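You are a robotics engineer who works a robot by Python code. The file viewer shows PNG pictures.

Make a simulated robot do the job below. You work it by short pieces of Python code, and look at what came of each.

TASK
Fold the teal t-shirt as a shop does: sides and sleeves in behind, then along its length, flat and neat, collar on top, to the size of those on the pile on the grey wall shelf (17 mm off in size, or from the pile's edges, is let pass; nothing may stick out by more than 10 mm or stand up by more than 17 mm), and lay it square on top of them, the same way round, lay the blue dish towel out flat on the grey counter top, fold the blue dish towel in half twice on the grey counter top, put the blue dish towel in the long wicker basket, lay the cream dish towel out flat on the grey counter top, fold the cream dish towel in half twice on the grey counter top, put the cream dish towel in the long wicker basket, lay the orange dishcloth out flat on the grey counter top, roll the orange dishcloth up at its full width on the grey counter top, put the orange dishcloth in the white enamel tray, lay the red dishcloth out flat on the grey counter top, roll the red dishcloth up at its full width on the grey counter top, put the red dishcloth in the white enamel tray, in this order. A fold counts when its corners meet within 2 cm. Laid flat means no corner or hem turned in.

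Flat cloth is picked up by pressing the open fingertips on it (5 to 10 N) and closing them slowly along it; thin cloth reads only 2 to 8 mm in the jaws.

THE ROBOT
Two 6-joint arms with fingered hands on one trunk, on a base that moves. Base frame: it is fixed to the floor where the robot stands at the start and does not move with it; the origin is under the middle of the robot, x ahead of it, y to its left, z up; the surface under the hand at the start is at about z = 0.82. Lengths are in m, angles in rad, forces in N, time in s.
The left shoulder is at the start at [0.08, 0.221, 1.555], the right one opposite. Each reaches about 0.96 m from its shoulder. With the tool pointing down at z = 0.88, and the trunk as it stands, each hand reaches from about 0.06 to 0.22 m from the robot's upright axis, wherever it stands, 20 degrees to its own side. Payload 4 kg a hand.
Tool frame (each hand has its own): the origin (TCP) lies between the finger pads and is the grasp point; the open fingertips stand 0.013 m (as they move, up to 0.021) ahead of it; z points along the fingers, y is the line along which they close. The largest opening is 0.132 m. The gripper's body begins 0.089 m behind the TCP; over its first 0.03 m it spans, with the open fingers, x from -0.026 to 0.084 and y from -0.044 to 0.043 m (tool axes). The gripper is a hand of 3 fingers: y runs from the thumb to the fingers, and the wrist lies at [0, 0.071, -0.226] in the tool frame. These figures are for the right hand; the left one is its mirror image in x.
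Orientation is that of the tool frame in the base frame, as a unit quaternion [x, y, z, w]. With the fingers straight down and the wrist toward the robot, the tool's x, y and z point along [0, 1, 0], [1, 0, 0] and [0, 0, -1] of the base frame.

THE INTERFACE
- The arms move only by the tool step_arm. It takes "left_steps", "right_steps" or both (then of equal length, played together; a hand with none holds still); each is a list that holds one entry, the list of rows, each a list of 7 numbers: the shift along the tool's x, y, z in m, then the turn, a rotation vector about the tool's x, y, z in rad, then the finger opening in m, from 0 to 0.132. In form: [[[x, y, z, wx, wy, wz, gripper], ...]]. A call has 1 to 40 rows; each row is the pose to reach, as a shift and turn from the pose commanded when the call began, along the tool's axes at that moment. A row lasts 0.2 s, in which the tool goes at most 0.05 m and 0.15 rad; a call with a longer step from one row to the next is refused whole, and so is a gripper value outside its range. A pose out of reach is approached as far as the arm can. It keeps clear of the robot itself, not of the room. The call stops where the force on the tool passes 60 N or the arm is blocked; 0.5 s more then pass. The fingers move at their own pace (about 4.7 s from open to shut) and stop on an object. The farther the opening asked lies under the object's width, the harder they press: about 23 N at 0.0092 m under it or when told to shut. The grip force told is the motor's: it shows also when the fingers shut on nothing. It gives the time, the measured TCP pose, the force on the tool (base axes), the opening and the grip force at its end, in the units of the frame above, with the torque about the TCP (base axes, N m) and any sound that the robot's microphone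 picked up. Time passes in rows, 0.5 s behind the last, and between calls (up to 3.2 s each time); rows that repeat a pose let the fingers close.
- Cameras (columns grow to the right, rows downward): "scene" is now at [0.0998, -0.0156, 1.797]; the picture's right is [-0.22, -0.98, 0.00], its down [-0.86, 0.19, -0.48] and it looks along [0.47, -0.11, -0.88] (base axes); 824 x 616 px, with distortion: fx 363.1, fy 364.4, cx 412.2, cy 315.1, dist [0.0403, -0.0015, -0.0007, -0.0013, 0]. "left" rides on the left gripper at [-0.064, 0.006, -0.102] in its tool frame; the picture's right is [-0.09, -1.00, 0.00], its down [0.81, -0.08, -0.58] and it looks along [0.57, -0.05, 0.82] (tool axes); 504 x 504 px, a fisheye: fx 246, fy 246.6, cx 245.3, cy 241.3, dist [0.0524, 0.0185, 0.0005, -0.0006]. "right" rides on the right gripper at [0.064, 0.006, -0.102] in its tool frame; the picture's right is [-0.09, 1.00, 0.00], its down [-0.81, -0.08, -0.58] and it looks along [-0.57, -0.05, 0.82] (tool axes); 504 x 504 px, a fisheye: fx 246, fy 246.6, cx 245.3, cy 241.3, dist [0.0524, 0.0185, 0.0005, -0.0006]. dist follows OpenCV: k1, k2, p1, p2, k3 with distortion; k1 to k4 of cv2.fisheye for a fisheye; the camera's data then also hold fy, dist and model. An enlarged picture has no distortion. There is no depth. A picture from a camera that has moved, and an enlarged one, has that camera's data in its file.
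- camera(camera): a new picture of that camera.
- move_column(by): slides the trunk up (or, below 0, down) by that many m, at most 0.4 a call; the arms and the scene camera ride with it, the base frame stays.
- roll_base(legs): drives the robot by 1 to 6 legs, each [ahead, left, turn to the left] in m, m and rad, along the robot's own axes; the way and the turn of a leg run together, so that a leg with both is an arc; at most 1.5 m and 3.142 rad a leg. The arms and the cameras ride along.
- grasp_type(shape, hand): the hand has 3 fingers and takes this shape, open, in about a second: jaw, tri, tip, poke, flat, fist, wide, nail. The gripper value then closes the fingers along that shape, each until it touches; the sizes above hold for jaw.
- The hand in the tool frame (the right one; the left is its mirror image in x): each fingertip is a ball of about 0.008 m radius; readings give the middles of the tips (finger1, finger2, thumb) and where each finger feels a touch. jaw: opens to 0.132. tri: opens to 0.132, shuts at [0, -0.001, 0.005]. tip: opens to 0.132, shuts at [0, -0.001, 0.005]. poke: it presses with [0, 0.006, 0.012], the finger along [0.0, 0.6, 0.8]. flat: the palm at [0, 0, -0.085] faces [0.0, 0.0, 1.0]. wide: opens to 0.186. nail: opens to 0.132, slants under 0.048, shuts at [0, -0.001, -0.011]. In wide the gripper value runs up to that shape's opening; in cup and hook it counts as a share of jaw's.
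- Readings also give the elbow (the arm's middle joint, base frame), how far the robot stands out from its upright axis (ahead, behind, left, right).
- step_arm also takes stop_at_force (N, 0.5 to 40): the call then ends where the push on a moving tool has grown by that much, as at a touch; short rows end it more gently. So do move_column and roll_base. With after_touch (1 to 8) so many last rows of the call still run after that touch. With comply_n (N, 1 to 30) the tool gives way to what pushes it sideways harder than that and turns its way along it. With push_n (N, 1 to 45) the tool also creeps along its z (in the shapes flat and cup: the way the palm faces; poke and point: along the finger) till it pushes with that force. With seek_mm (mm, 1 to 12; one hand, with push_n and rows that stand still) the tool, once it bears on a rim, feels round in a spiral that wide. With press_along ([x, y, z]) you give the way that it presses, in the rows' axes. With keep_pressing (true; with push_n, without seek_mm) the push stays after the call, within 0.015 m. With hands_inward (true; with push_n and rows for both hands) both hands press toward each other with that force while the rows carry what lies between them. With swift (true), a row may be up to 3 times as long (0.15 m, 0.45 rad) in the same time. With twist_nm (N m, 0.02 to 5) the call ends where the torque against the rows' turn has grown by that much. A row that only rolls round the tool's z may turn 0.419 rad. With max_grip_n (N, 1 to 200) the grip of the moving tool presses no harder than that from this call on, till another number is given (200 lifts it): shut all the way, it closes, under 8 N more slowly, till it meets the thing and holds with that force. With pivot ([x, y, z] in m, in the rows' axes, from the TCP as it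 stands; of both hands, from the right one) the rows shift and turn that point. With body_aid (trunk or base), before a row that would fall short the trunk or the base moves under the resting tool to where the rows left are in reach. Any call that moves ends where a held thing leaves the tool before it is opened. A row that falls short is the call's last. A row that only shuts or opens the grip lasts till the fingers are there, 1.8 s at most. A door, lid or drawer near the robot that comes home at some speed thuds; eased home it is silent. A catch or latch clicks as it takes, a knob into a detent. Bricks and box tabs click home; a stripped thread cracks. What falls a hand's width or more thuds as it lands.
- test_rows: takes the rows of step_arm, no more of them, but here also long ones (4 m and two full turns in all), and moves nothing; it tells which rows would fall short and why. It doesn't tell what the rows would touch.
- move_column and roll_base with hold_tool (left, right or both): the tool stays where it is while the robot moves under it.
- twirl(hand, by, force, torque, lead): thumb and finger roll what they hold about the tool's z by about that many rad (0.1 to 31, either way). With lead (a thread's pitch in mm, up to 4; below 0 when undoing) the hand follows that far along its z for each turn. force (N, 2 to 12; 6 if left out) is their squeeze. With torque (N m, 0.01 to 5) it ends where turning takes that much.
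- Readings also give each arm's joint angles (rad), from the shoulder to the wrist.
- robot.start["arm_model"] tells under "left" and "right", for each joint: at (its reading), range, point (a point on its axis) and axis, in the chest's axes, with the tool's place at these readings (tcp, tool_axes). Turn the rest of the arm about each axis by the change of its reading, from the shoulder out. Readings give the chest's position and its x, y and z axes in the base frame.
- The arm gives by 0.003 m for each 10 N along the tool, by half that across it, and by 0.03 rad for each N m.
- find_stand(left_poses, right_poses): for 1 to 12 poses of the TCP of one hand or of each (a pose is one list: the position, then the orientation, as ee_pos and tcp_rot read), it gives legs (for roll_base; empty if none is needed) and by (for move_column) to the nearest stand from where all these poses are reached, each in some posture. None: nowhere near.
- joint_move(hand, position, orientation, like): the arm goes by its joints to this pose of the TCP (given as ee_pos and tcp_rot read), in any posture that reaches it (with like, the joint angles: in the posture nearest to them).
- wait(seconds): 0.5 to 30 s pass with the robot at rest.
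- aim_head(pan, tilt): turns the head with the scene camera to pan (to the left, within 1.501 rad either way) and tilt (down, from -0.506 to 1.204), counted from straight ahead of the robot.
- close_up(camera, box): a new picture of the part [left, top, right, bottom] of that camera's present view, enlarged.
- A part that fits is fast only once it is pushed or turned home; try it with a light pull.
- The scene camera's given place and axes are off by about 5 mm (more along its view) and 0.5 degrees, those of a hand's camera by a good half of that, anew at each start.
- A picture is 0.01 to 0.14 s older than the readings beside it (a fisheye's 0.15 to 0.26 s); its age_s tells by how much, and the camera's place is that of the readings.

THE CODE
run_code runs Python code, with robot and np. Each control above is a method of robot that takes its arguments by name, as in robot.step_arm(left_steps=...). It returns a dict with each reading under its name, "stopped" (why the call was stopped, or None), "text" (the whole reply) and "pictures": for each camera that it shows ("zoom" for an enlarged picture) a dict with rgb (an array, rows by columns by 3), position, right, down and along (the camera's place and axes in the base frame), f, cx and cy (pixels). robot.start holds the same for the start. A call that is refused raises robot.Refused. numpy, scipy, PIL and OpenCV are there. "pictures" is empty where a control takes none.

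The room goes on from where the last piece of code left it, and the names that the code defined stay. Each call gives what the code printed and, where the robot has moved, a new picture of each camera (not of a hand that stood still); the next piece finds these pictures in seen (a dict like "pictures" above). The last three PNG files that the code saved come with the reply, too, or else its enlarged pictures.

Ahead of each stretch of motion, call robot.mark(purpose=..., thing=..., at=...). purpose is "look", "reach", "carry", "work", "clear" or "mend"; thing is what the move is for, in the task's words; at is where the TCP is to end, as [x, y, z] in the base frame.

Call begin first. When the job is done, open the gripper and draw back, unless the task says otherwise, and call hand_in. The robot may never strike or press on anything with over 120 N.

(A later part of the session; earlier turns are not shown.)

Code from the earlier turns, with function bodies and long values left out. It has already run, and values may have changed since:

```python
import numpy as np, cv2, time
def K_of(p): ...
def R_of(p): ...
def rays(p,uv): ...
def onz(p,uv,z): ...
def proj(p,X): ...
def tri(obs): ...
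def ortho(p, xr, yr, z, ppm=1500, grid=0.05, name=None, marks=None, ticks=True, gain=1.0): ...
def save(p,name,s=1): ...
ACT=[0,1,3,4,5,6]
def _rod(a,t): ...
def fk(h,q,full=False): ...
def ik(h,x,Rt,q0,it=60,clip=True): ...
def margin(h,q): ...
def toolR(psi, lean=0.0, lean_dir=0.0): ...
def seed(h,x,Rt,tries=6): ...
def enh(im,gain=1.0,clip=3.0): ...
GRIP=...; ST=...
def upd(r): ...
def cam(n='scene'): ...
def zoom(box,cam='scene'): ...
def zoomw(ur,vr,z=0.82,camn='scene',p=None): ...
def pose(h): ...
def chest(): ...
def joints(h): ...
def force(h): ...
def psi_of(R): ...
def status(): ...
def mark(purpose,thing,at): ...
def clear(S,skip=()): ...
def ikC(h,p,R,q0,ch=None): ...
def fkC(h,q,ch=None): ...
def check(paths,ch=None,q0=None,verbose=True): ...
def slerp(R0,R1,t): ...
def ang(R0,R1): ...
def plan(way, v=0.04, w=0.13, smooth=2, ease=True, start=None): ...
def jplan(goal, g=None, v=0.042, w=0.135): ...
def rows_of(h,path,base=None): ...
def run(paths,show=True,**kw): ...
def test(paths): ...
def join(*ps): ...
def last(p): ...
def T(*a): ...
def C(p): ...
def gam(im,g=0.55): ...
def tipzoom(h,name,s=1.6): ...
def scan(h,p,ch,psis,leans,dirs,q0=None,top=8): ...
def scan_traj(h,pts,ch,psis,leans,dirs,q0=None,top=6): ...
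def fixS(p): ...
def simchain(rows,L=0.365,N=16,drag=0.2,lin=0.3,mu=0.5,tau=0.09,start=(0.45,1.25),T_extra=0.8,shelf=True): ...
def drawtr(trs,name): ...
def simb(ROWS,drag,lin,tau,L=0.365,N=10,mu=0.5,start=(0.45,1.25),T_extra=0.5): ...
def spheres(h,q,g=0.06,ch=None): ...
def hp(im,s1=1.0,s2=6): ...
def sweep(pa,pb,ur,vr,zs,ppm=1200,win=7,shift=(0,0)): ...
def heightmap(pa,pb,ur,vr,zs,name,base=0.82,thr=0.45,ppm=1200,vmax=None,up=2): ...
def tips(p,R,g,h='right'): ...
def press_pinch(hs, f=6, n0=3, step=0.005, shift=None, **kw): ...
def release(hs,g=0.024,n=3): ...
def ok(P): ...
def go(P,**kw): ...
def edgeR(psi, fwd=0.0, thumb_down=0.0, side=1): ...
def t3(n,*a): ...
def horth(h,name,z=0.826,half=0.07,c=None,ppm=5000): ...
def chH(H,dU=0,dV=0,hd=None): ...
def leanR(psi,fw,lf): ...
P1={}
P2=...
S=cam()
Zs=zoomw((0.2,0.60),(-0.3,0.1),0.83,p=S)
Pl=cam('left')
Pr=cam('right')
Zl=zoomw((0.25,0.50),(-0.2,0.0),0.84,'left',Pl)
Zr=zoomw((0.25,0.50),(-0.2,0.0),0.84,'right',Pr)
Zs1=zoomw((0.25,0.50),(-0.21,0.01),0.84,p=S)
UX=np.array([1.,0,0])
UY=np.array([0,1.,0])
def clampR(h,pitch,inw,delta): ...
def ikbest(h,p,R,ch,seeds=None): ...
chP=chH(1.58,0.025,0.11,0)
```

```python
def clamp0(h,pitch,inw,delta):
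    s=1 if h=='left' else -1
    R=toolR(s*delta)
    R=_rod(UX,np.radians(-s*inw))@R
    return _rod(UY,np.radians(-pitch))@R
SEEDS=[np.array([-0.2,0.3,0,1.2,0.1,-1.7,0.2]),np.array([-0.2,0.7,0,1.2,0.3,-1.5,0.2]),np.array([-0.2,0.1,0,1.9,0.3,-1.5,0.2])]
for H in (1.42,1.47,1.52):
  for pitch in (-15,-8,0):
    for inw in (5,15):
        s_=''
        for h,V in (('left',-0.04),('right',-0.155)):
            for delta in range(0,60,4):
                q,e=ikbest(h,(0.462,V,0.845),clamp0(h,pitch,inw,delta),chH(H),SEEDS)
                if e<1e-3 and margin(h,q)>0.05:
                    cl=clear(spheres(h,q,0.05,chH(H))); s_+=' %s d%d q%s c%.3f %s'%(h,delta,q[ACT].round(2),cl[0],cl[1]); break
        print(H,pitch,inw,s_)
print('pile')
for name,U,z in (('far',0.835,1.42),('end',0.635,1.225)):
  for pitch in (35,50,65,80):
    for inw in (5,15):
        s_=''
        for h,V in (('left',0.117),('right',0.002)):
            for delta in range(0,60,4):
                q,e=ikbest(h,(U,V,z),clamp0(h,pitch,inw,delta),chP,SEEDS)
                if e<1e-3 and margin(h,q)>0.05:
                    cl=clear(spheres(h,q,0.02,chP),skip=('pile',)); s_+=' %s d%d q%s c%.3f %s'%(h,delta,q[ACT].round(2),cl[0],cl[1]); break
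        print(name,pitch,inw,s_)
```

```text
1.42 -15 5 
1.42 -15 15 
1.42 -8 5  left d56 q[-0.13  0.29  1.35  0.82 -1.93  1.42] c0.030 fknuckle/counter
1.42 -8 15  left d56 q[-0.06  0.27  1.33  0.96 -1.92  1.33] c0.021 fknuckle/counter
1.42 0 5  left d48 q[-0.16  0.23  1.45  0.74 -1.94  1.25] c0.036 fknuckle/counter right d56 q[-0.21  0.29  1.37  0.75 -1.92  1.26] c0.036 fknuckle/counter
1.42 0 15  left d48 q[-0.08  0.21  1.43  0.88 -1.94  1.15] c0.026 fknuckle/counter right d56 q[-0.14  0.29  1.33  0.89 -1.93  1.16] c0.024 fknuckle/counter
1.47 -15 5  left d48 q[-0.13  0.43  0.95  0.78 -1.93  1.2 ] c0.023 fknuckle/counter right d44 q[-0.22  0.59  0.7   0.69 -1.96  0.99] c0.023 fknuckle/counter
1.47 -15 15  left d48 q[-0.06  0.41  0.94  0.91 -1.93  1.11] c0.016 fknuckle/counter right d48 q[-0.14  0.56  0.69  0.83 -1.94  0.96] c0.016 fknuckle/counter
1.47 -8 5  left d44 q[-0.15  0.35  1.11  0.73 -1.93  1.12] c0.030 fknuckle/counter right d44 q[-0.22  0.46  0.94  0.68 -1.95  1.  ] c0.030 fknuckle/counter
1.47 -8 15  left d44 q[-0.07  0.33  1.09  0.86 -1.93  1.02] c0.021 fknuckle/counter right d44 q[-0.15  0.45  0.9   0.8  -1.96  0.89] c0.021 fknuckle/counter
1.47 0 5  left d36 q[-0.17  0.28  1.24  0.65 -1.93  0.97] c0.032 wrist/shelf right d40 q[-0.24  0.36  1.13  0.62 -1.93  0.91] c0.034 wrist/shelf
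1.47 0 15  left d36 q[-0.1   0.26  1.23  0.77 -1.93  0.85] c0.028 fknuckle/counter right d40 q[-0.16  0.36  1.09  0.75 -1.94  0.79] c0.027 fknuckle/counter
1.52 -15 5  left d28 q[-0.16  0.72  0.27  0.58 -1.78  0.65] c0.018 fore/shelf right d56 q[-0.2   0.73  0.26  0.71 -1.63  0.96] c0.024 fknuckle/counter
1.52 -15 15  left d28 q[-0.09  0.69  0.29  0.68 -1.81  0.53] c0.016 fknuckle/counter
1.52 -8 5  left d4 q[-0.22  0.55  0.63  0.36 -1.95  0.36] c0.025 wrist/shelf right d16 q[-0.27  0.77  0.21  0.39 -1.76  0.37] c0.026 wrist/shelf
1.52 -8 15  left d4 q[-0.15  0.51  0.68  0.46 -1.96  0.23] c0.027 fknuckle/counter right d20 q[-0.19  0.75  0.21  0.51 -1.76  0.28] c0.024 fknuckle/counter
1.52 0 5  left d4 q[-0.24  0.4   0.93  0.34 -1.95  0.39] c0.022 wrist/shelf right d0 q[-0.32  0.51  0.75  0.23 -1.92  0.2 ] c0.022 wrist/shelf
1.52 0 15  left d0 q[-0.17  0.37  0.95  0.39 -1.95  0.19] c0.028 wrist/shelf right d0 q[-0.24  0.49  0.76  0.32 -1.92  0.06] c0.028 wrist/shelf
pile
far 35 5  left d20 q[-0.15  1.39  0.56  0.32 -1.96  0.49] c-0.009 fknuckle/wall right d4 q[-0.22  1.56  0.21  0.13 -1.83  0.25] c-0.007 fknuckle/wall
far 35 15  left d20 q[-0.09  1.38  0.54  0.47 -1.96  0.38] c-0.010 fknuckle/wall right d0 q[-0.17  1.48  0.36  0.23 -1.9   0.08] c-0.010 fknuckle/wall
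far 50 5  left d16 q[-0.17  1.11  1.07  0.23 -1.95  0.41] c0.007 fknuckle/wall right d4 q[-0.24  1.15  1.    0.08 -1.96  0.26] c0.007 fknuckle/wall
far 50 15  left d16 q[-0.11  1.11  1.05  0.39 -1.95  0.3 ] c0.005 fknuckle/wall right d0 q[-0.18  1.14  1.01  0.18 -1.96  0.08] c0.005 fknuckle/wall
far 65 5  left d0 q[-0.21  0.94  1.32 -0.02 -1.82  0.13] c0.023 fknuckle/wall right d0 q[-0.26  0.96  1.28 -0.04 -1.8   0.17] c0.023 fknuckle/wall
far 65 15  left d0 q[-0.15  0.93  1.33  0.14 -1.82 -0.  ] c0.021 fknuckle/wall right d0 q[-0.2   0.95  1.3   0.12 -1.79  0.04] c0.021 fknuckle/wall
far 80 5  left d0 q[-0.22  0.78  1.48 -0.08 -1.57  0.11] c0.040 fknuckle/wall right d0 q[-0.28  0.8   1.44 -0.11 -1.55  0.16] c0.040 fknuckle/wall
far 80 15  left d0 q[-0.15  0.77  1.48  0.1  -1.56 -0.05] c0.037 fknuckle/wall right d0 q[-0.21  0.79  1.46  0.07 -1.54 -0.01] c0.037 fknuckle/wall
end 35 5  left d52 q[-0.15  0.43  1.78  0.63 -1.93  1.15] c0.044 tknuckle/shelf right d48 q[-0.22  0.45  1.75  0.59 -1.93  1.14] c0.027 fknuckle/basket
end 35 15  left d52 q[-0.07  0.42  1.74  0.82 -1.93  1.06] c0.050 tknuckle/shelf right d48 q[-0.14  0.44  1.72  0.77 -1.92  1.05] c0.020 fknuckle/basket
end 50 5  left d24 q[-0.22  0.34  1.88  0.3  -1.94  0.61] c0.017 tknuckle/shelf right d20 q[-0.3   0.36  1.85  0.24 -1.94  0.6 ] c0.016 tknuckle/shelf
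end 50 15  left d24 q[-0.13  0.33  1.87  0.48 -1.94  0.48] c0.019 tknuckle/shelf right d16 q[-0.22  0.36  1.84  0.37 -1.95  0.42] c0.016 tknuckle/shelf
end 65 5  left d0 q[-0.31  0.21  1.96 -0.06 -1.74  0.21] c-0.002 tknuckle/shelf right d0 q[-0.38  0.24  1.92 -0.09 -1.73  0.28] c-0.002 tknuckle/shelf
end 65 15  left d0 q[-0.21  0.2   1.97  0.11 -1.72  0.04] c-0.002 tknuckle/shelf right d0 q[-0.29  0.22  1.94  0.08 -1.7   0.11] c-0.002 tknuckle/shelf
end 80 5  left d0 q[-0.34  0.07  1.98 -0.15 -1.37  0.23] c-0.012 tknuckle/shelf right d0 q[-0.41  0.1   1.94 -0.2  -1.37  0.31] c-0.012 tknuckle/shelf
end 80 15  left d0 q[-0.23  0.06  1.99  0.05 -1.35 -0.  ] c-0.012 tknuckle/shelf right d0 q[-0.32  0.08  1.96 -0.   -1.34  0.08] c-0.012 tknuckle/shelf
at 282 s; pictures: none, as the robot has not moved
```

```python
H1=1.45
RP={h:clampR(h,-26,20,32) for h in ('left','right')}
g=0.05
pk={'left':np.array([0.467,-0.048,0.848]),'right':np.array([0.467,-0.147,0.848])}
for h in pk: print(h,[t.round(3) for t in tips(pk[h],RP[h],g)],RP[h][:,2].round(2),RP[h][:,1].round(2))
q0={h:ikC(h,*pose(h),joints(h),chH(H1))[0] for h in pk}
way={h:[(pk[h]+[-0.03,s*0.015,0.055],clampR(h,-18,18,34),g),(pk[h]+[0.004,0,0.025],RP[h],g),(pk[h],RP[h],g)] for h,s in (('left',1),('right',-1))}
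P=plan(way,v=[0.04,0.03,0.015],smooth=1.5)
r_=check(P,ch=chH(H1),q0=q0)
# lift
way2={h:[(pk[h]+[-0.01,0,0.04],clampR(h,-18,20,32),0),(pk[h]+[-0.04,0,0.15],clampR(h,5,20,32),0),(pk[h]+[-0.05,0,0.24],clampR(h,25,20,32),0)] for h in pk}
P2=plan(way2,v=0.03,start=last(P)); r2=check(P2,ch=chH(H1),q0={h:r_[h]['q'] for h in pk})
H2=1.585; dz=H2-H1
st={h:(p+[0,0,dz],R,g_) for h,(p,R,g_) in last(P2).items()}
dV=0.059-(-0.0975)
way3={h:[((0.48,pk[h][1]+dV*0.7,1.45),clampR(h,50,20,30),0),((0.62,pk[h][1]+dV,1.47),clampR(h,55,20,28),0),((0.815,pk[h][1]+dV,1.44),clampR(h,55,20,28),0),((0.78,pk[h][1]+dV,1.37),clampR(h,52,20,28),0),((0.635,pk[h][1]+dV,1.228),clampR(h,48,20,28),0)] for h in pk}
P3=plan(way3,v=0.03,start=st); r3=check(P3,ch=chH(H2),q0={h:r2[h]['q'] for h in pk})
```

```text
left [array([ 0.433, -0.043,  0.857]), array([ 0.441, -0.024,  0.845]), array([ 0.494, -0.066,  0.838])] [-0.41 -0.34 -0.84] [-0.84  0.5   0.21]
right [array([ 0.441, -0.171,  0.845]), array([ 0.433, -0.152,  0.857]), array([ 0.494, -0.129,  0.838])] [-0.41  0.34 -0.84] [-0.84 -0.5   0.21]
 chk left n 8 err 0.0000 [] jmargin 0.04 dq 0.17 clear 0.026 tknuckle/counter@7 q [-0.09  0.19  1.38  0.6  -1.24  2.93]
 chk right n 8 err 0.0000 [] jmargin 0.15 dq 0.19 clear 0.026 tknuckle/counter@7 q [-0.16  0.29  1.25  0.63 -1.28  2.81]
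 arms apart 0.030 tknuckle/tknuckle@6
 chk left n 11 err 0.0000 [] jmargin 0.04 dq 0.16 clear 0.035 tknuckle/counter@0 q [-0.26 -0.28  2.45  0.35 -0.98  2.88]
 chk right n 11 err 0.0001 [] jmargin 0.16 dq 0.17 clear 0.035 tknuckle/counter@0 q [-0.22 -0.2   2.39  0.58 -1.07  2.69]
 arms apart 0.032 tknuckle/tknuckle@0
 chk left n 32 err 0.0610 [3, 4, 5, 6, 7, 8, 9, 10] jmargin 0.00 dq 0.12 clear 0.004 fknuckle/pile@30 q [ 0.27  0.07  1.91  1.18 -0.84  1.98]
 chk right n 32 err 0.0001 [] jmargin 0.08 dq 0.13 clear 0.004 fknuckle/pile@30 q [-0.52  0.27  1.66  0.42 -0.37  2.6 ]
 arms apart 0.042 tknuckle/tknuckle@0
at 282 s; pictures: none, as the robot has not moved
```

```python
DL={'left':36,'right':32}
RP={h:clampR(h,-26,14,DL[h]) for h in ('left','right')}
pk={'left':np.array([0.467,-0.046,0.848]),'right':np.array([0.467,-0.149,0.848])}
for h in pk: print(h,[t.round(3) for t in tips(pk[h],RP[h],g)],RP[h][:,2].round(2),RP[h][:,1].round(2))
way={h:[(pk[h]+[-0.03,s*0.015,0.055],clampR(h,-18,14,DL[h]+3),g),(pk[h]+[0.004,0,0.025],RP[h],g),(pk[h],RP[h],g)] for h,s in (('left',1),('right',-1))}
P=plan(way,v=[0.04,0.03,0.015],smooth=1.5)
r_=check(P,ch=chH(H1),q0=q0)
way2={h:[(pk[h]+[-0.01,0,0.04],clampR(h,-18,16,DL[h]),0),(pk[h]+[-0.035,0,0.15],clampR(h,0,18,DL[h]),0),(pk[h]+[-0.035,0,0.24],clampR(h,12,20,DL[h]),0)] for h in pk}
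P2=plan(way2,v=0.03,start=last(P)); r2=check(P2,ch=chH(H1),q0={h:r_[h]['q'] for h in pk})
st={h:(p+[0,0,dz],R,g_) for h,(p,R,g_) in last(P2).items()}
way3={h:[((0.49,pk[h][1]+dV*0.4,1.40),clampR(h,20,22,40),0),((0.55,pk[h][1]+dV*0.8,1.46),clampR(h,32,22,36),0),((0.66,pk[h][1]+dV,1.47),clampR(h,50,20,30),0),((0.815,pk[h][1]+dV,1.44),clampR(h,55,20,28),0),((0.78,pk[h][1]+dV,1.37),clampR(h,52,20,28),0),((0.635,pk[h][1]+dV,1.228),clampR(h,48,20,28),0)] for h in pk}
P3=plan(way3,v=0.03,start=st); r3=check(P3,ch=chH(H2),q0={h:r2[h]['q'] for h in pk})
for h in pk:
    q=r2[h]['q']
    for i,(p,R,g_) in enumerate(P3[h]):
        q,e=ikC(h,p,R,q,chH(H2))
        if i%3==0: print(h,i,p.round(2),q[ACT].round(2),'%.3f'%e)
```

```text
left [array([ 0.434, -0.038,  0.856]), array([ 0.444, -0.019,  0.846]), array([ 0.492, -0.066,  0.837])] [-0.43 -0.24 -0.87] [-0.79  0.57  0.23]
right [array([ 0.443, -0.175,  0.847]), array([ 0.433, -0.155,  0.857]), array([ 0.493, -0.131,  0.836])] [-0.43  0.24 -0.87] [-0.82 -0.51  0.26]
 chk left n 8 err 0.0000 [] jmargin 0.11 dq 0.18 clear 0.026 tknuckle/counter@7 q [-0.12  0.22  1.37  0.55 -1.29  2.87]
 chk right n 8 err 0.0000 [] jmargin 0.15 dq 0.19 clear 0.024 tknuckle/counter@7 q [-0.2   0.31  1.25  0.53 -1.3   2.83]
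 arms apart 0.023 tknuckle/tknuckle@6
 chk left n 11 err 0.0001 [] jmargin 0.08 dq 0.15 clear 0.035 tknuckle/counter@0 q [-0.18 -0.08  2.37  0.46 -1.29  2.92]
 chk right n 11 err 0.0001 [] jmargin 0.13 dq 0.16 clear 0.033 tknuckle/counter@0 q [-0.19 -0.01  2.3   0.55 -1.34  2.87]
 arms apart 0.025 tknuckle/tknuckle@0
 chk left n 31 err 0.0001 [] jmargin 0.05 dq 0.11 clear 0.004 fknuckle/pile@29 q [ 0.27  0.07  1.91  1.18 -0.84  1.98]
 chk right n 31 err 0.0001 [] jmargin 0.03 dq 0.13 clear 0.004 fknuckle/pile@29 q [-0.51  0.26  1.66  0.43 -0.38  2.59]
 arms apart 0.039 tknuckle/tknuckle@6
left 0 [ 0.43 -0.04  1.23] [-0.17 -0.07  2.38  0.47 -1.31  2.92] 0.000
left 3 [ 0.46 -0.02  1.3 ] [-0.06  0.1   2.44  0.57 -1.5   2.91] 0.000
left 6 [0.48 0.01 1.38] [ 0.06  0.32  2.45  0.7  -1.67  2.95] 0.000
left 9 [0.53 0.06 1.44] [ 0.2   0.46  2.39  0.81 -1.64  2.91] 0.000
left 12 [0.6  0.09 1.46] [ 0.26  0.5   2.25  0.84 -1.41  2.73] 0.000
left 15 [0.69 0.11 1.46] [ 0.26  0.53  2.03  0.88 -1.12  2.5 ] 0.000
left 18 [0.77 0.11 1.45] [ 0.23  0.63  1.71  0.97 -0.93  2.3 ] 0.000
left 21 [0.79 0.11 1.4 ] [ 0.22  0.61  1.59  1.05 -0.85  2.16] 0.000
left 24 [0.74 0.11 1.33] [ 0.24  0.41  1.72  1.07 -0.85  2.13] 0.000
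left 27 [0.68 0.11 1.27] [ 0.26  0.21  1.85  1.13 -0.85  2.06] 0.000
left 30 [0.63 0.11 1.23] [ 0.27  0.07  1.91  1.18 -0.84  1.98] 0.000
right 0 [ 0.43 -0.15  1.23] [-0.2   0.    2.3   0.55 -1.35  2.88] 0.000
right 3 [ 0.46 -0.12  1.3 ] [-0.25  0.18  2.33  0.54 -1.46  2.94] 0.000
right 6 [ 0.48 -0.09  1.38] [-0.3   0.39  2.3   0.53 -1.56  2.97] 0.000
right 9 [ 0.53 -0.05  1.44] [-0.41  0.54  2.2   0.41 -1.47  2.96] 0.000
right 12 [ 0.6  -0.01  1.46] [-0.47  0.6   2.03  0.29 -1.18  2.88] 0.000
right 15 [0.69 0.01 1.46] [-0.47  0.65  1.77  0.29 -0.83  2.75] 0.000
right 18 [0.77 0.01 1.45] [-0.42  0.78  1.42  0.47 -0.59  2.56] 0.000
right 21 [0.79 0.01 1.4 ] [-0.41  0.78  1.27  0.6  -0.47  2.42] 0.000
right 24 [0.74 0.01 1.33] [-0.44  0.58  1.44  0.54 -0.46  2.49] 0.000
right 27 [0.68 0.01 1.27] [-0.48  0.39  1.59  0.47 -0.42  2.56] 0.000
right 30 [0.63 0.01 1.23] [-0.51  0.26  1.66  0.43 -0.38  2.59] 0.000
at 282 s; pictures: none, as the robot has not moved
```

```python
mark('reach','teal t-shirt',pk['left'])
upd(robot.move_column(by=H1-chest()[0][2],hold_tool='both'))
P=plan(way,v=[0.04,0.03,0.015],smooth=1.5)
go(P)
S=cam(); Zs=zoomw((0.2,0.60),(-0.3,0.1),0.83,p=S); ortho(Zs,(0.2,0.55),(-0.28,0.08),0.84,2400,name='c.png')
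a=zoom([100,90,400,390],'left'); b=zoom([100,90,400,390],'right'); save(np.concatenate([enh(a['rgb'],clip=2),enh(b['rgb'],clip=2)],1),'a.png',1.4)
```

```text
chk left n 8 err 0.0000 [] jmargin 0.11 dq 0.18 clear 0.026 tknuckle/counter@7 q [-0.12  0.22  1.37  0.55 -1.29  2.87]
 chk right n 8 err 0.0000 [] jmargin 0.15 dq 0.19 clear 0.024 tknuckle/counter@7 q [-0.2   0.31  1.25  0.53 -1.3   2.83]
 arms apart 0.023 tknuckle/tknuckle@6
left [ 0.4676 -0.0457  0.8479] psi 144 z [-0.42 -0.24 -0.87] F [-0.1 -0.8  0.1] w 0.0485 g 0.0 q [-0.12  0.21  1.39  0.55 -1.3   2.87]
right [ 0.4675 -0.1485  0.8478] psi -148 z [-0.43  0.24 -0.87] F [1.7 0.7 2.3] w 0.0477 g 0.0 q [-0.2   0.3   1.27  0.53 -1.31  2.83]
chest [-0.0382 -0.0679  1.4494] hd -5.1 t 286.7 stopped None
at 287 s; pictures: scene, right, left, c.png, a.png
```

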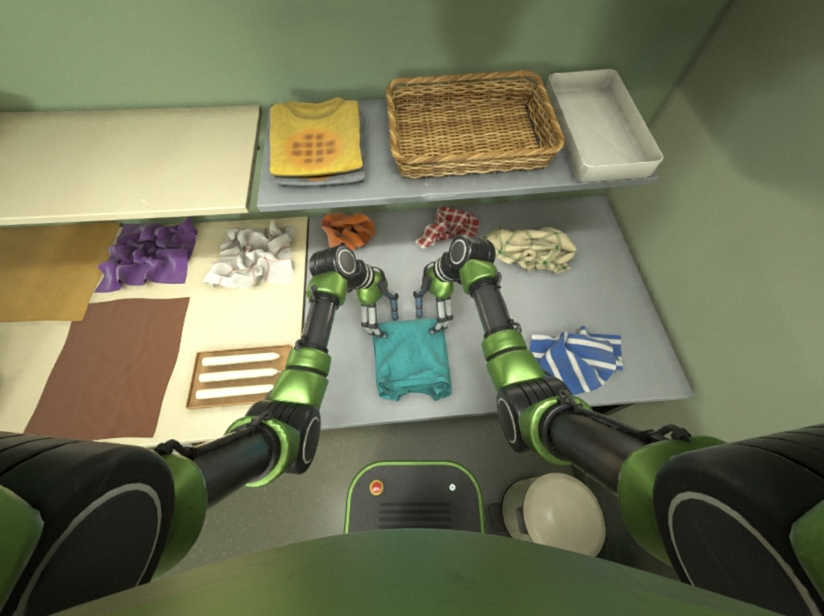

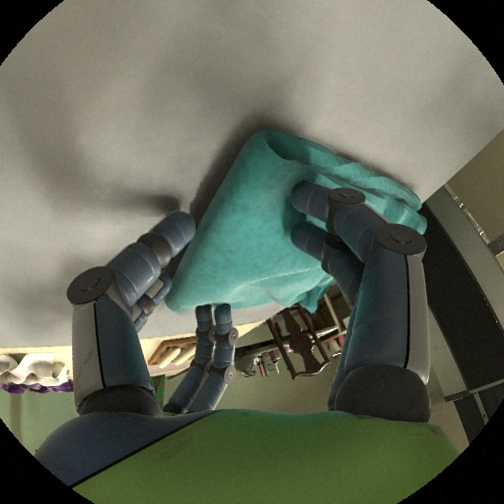

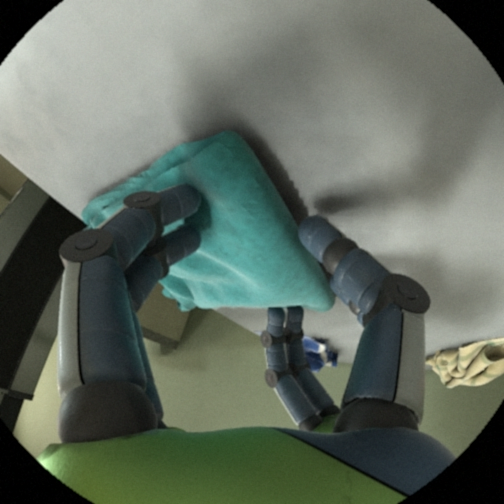

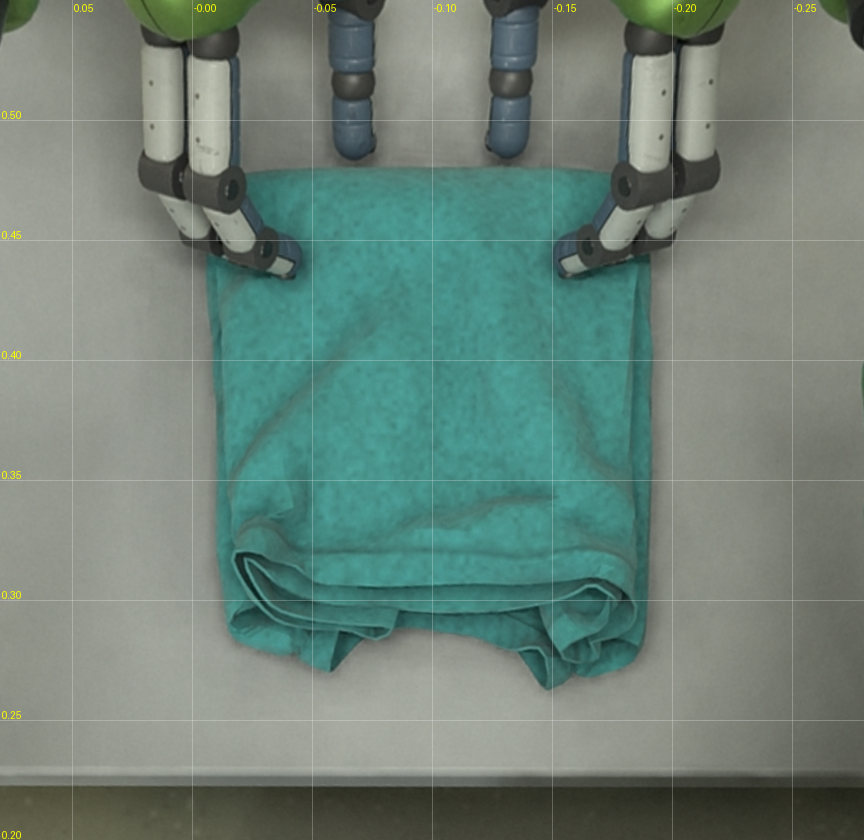

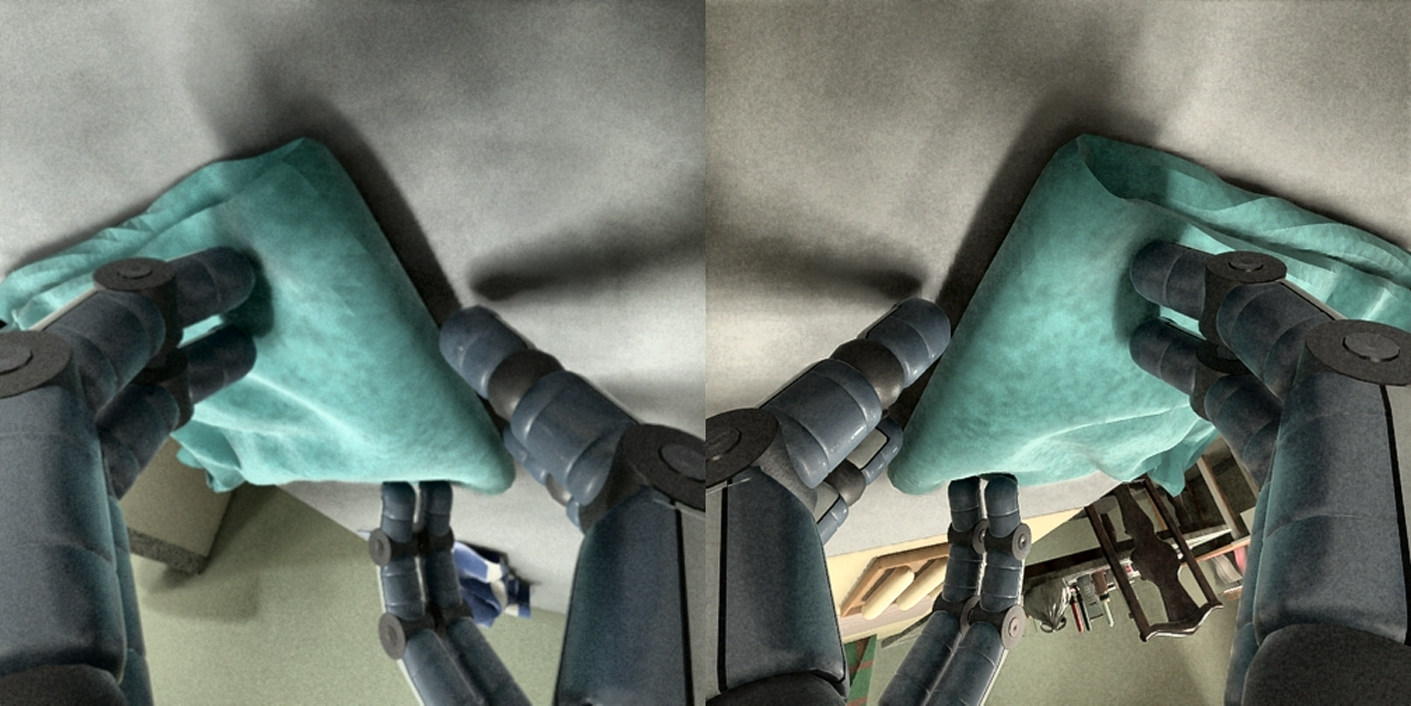

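```python
mark('work','teal t-shirt',(0.455,-0.04,0.842))
P={h:[(pose(h)[0]+[0.001,0,-0.0055],pose(h)[1],GRIP[h])] for h in pk}
for h in pk:
    p,R,g_=P[h][0]; y=R[:,1].copy(); y[2]=0
    P[h]+= [(p,R,g_)]*2+[(p+y*0.6*(g_*f)/2,R,g_*(1-f)) for f in np.arange(1,8)/10]+[(p+y*0.6*g_*0.7/2,R,0)]*3
run(P,push_n=4)
for h in pk: print(ST[h+'_fingertips'])
S=cam(); Zs=zoomw((0.2,0.60),(-0.3,0.1),0.83,p=S); ortho(Zs,(0.2,0.55),(-0.28,0.08),0.84,2400,name='c.png')
a=zoom([100,90,400,390],'left'); b=zoom([100,90,400,390],'right'); save(np.concatenate([enh(a['rgb'],clip=2),enh(b['rgb'],clip=2)],1),'a.png',1.4)
```

```text
left [ 0.4578 -0.0409  0.8401] psi 144 z [-0.42 -0.24 -0.87] F [-0.8 -2.3  5.7] w 0.0186 g 8.9 q [-0.12  0.18  1.4   0.55 -1.28  2.86]
right [ 0.4597 -0.1547  0.8429] psi -148 z [-0.43  0.24 -0.87] F [1.7 1.7 3.3] w 0.0154 g 9.3 q [-0.19  0.28  1.29  0.53 -1.31  2.82]
chest [-0.0394 -0.0677  1.4494] hd -5.1 t 289.9 stopped None
[[-0.0121, 0.0161, 0.0041], [0.0122, 0.0122, 0.003], [0.0003, -0.012, 0.0018]]
[[0.0118, 0.0133, 0.0039], [-0.012, 0.0106, 0.0029], [0.0003, -0.0111, 0.0017]]
at 290 s; pictures: scene, right, left, c.png, a.png
```

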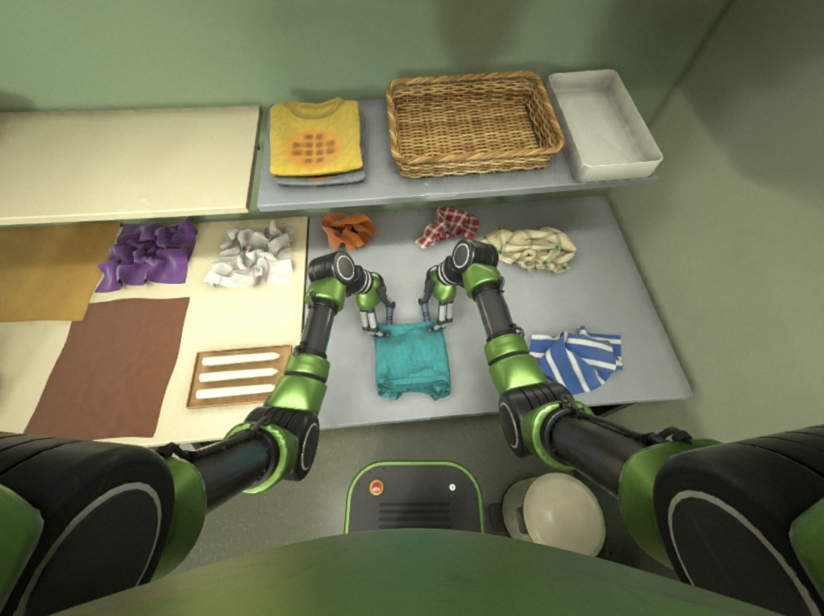

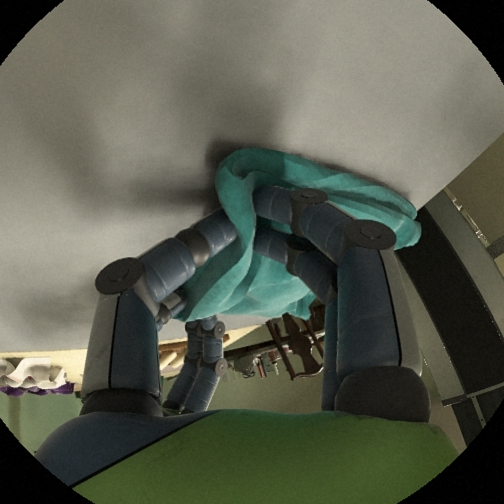

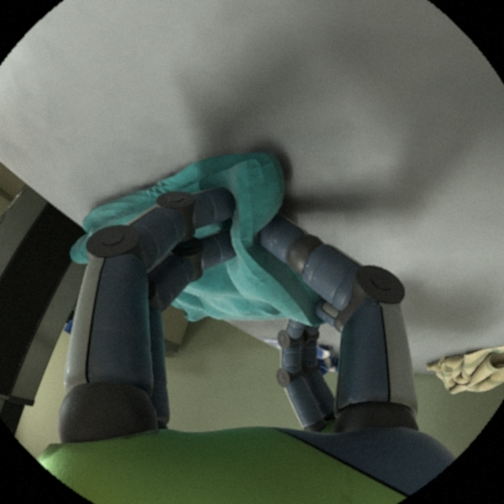

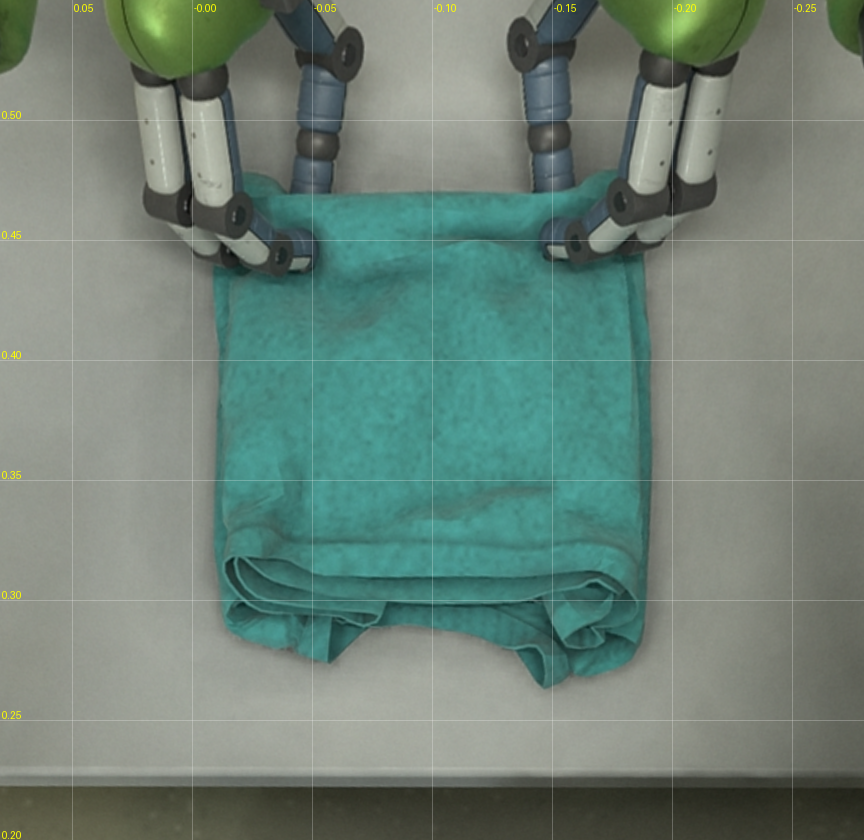

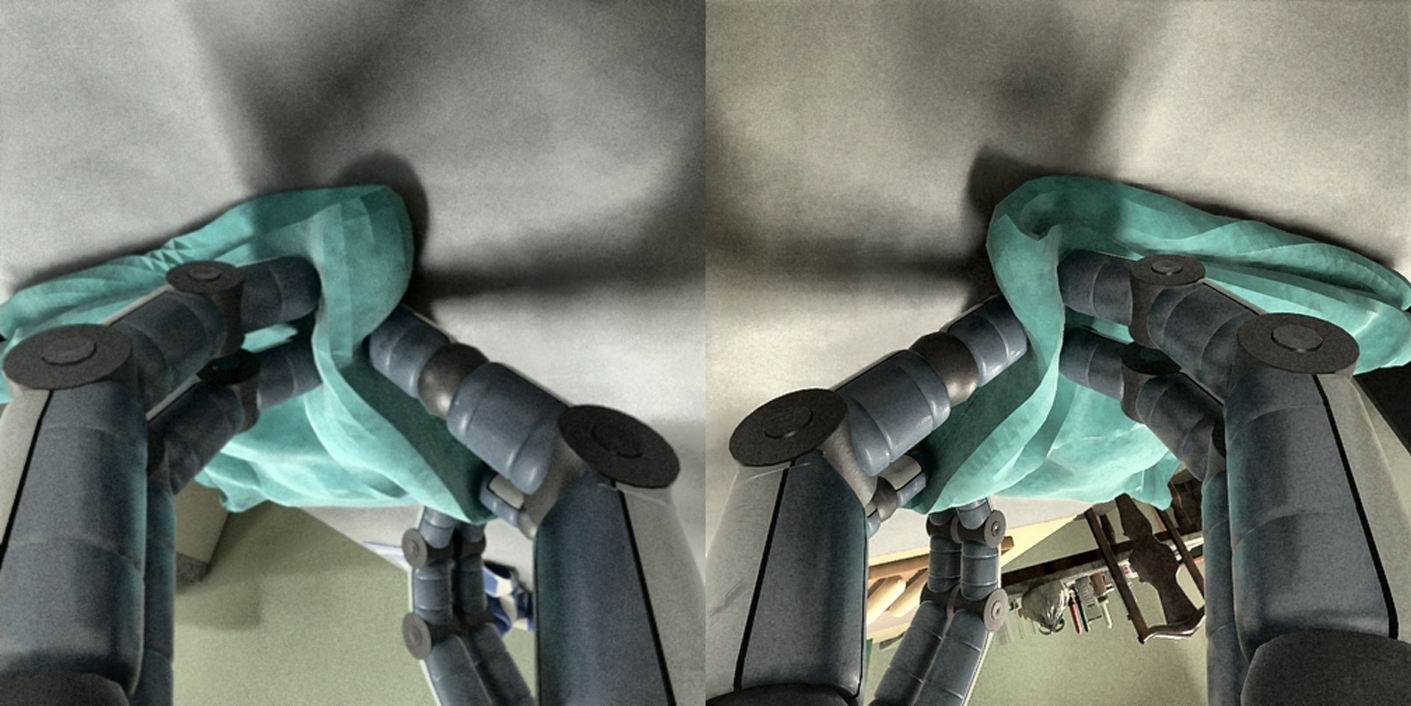

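```python
ZP1=zoomw((0.59,0.87),(-0.06,0.18),1.2,p=S)
mark('carry','teal t-shirt',(0.43,-0.041,1.09))
pk={h:pose(h)[0].copy() for h in pk}
for h in pk: pk[h][0]=0.459; pk[h][2]=0.842
way2={h:[(pk[h]+[-0.005,0,0.04],clampR(h,-20,16,DL[h]),0),(pk[h]+[-0.03,0,0.15],clampR(h,-2,18,DL[h]),0),(pk[h]+[-0.028,0,0.25],clampR(h,12,20,DL[h]+1),0)] for h in pk}
P2=plan(way2,v=[0.015,0.025,0.025],smooth=1.5); go(P2)
S=cam(); Zs=zoomw((0.3,0.60),(-0.25,0.05),1.0,p=S); save(enh(Zs['rgb'],clip=2),'a.png')
```

```text
chk left n 13 err 0.0001 [] jmargin 0.09 dq 0.12 clear 0.027 tknuckle/counter@0 q [-0.16 -0.08  2.38  0.49 -1.32  2.9 ]
 chk right n 13 err 0.0001 [] jmargin 0.14 dq 0.13 clear 0.027 tknuckle/counter@0 q [-0.17 -0.01  2.31  0.58 -1.37  2.85]
 arms apart 0.047 tknuckle/tknuckle@0
left [ 0.4314 -0.04    1.0901] psi 143 z [ 0.2  -0.35 -0.92] F [-0.8 -2.   0. ] w 0.0115 g 8.8 q [-0.15 -0.09  2.39  0.49 -1.31  2.9 ]
right [ 0.4304 -0.154   1.0915] psi -147 z [ 0.2   0.34 -0.92] F [1.2 2.1 0.6] w 0.0093 g 8.9 q [-0.18 -0.02  2.32  0.57 -1.36  2.86]
chest [-0.0401 -0.0677  1.4494] hd -5.1 t 293.6 stopped None
at 294 s; pictures: scene, right, left, a.png
```

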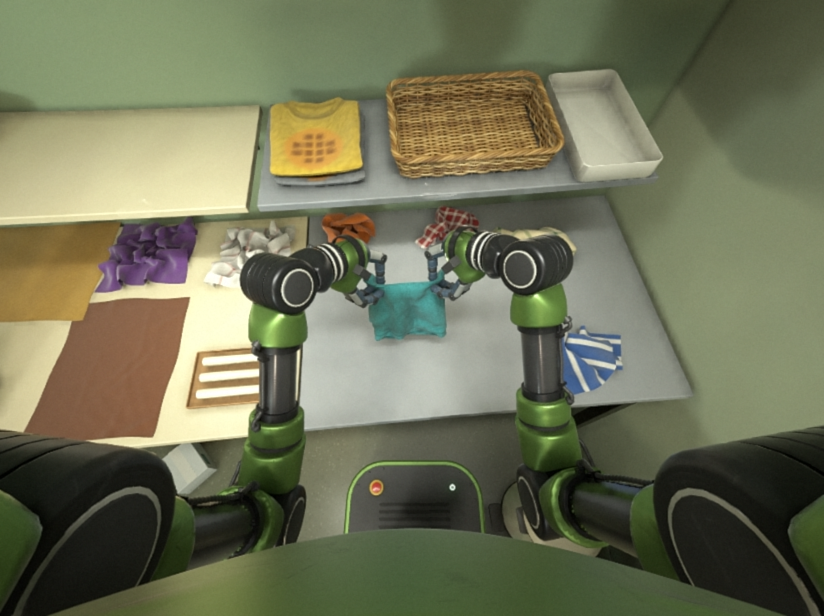

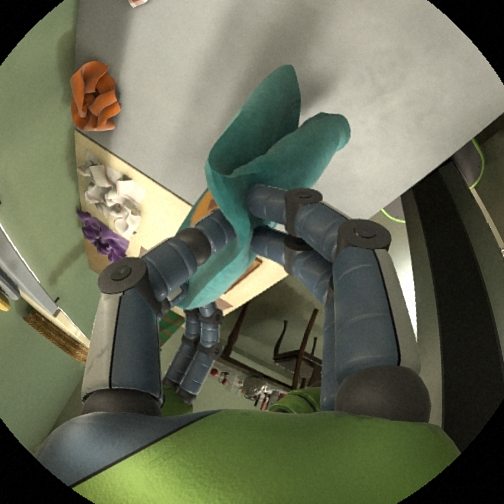

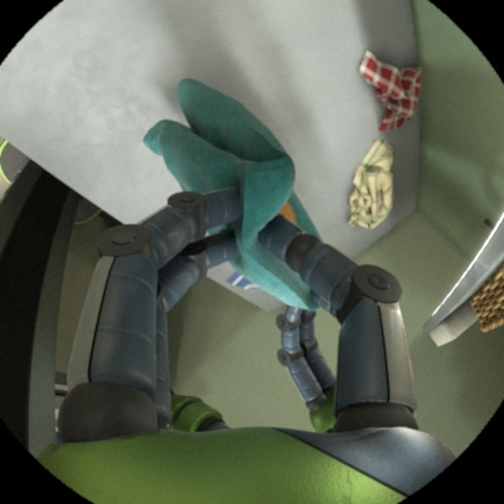

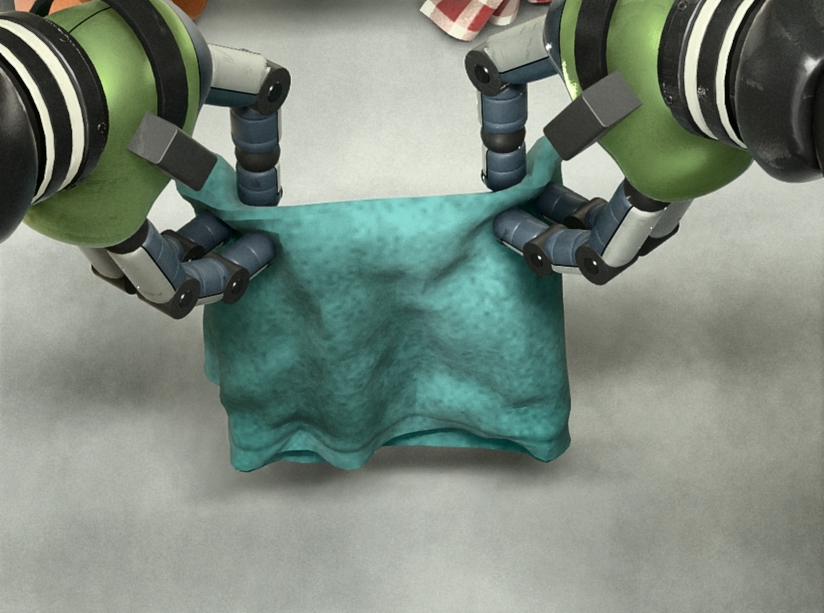

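```python
Pl=cam('left'); Pr=cam('right')
Zl=zoom([120,50,330,260],'left'); Zr=zoom([170,40,380,250],'right')
save(np.concatenate([enh(Zl['rgb'],clip=2),enh(Zr['rgb'],clip=2)],1),'a.png',1.5)
t3('hemL',(Zs,(235,468),1),(Pl,(146,140),1))
t3('hemR',(Zs,(566,452),1),(Pr,(348,125),1))
t3('shL',(Zs,(207,380),1),(Pl,(184,80),1))
for n,Pc,uv in (('shL',Pl,(186,79)),('shR',Pr,(290,66))):
    print(n,[onz(Pc,uv,z).round(3) for z in (0.885,0.90,0.915)])
```

```text
hemL [ 0.3909 -0.0219  0.9306] 0.0018
hemR [ 0.3895 -0.1805  0.9206] 0.0019
shL [ 0.4558 -0.0076  0.8995] 0.0023
shL [array([ 0.46 , -0.013,  0.885]), array([ 0.459, -0.01 ,  0.9  ]), array([ 0.459, -0.007,  0.915])]
shR [array([ 0.473, -0.185,  0.885]), array([ 0.471, -0.188,  0.9  ]), array([ 0.47 , -0.191,  0.915])]
at 295 s; pictures: a.png
```

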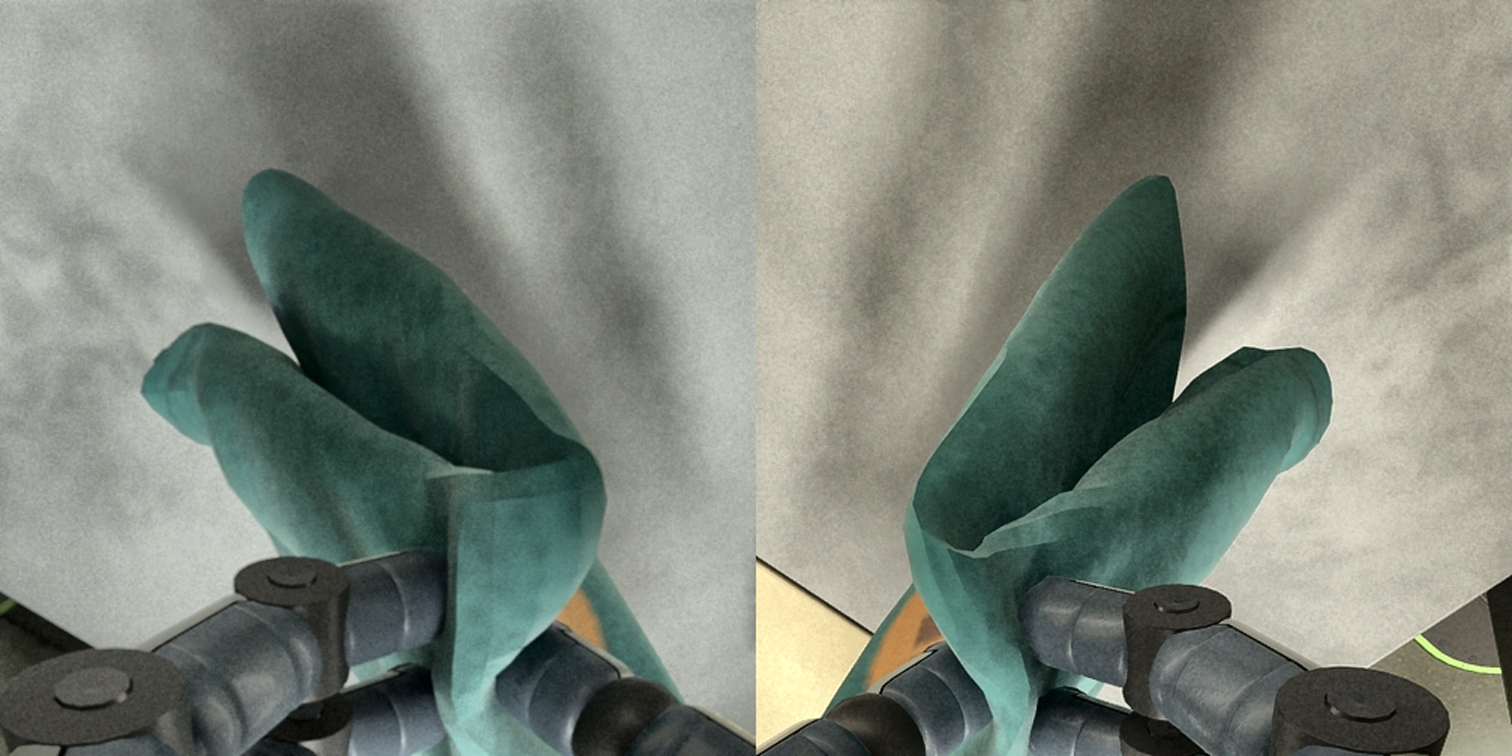

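```python
mark('carry','teal t-shirt',(0.43,-0.04,1.225))
upd(robot.move_column(by=1.584-chest()[0][2])); status()
S=cam(); ZP2=zoomw((0.59,0.87),(-0.06,0.18),1.2,p=S)
ortho(ZP2,(0.56,0.90),(-0.10,0.20),1.2,2800,grid=0.02,name='a.png')
ortho(ZP1,(0.56,0.90),(-0.10,0.20),1.2,2800,grid=0.02,name='b.png')
```

```text
left [ 0.4302 -0.0409  1.2242] psi 143 z [ 0.19 -0.35 -0.92] F [-0.7 -2.2 -0.3] w 0.0115 g 9.0 q [-0.15 -0.1   2.39  0.49 -1.31  2.9 ]
right [ 0.4293 -0.1544  1.2254] psi -147 z [ 0.2   0.34 -0.92] F [1.8 1.  0.7] w 0.0093 g 8.8 q [-0.18 -0.02  2.32  0.57 -1.36  2.85]
chest [-0.0404 -0.0678  1.5844] hd -5.1 t 296.8 stopped None
at 297 s; pictures: scene, right, left, a.png, b.png
```

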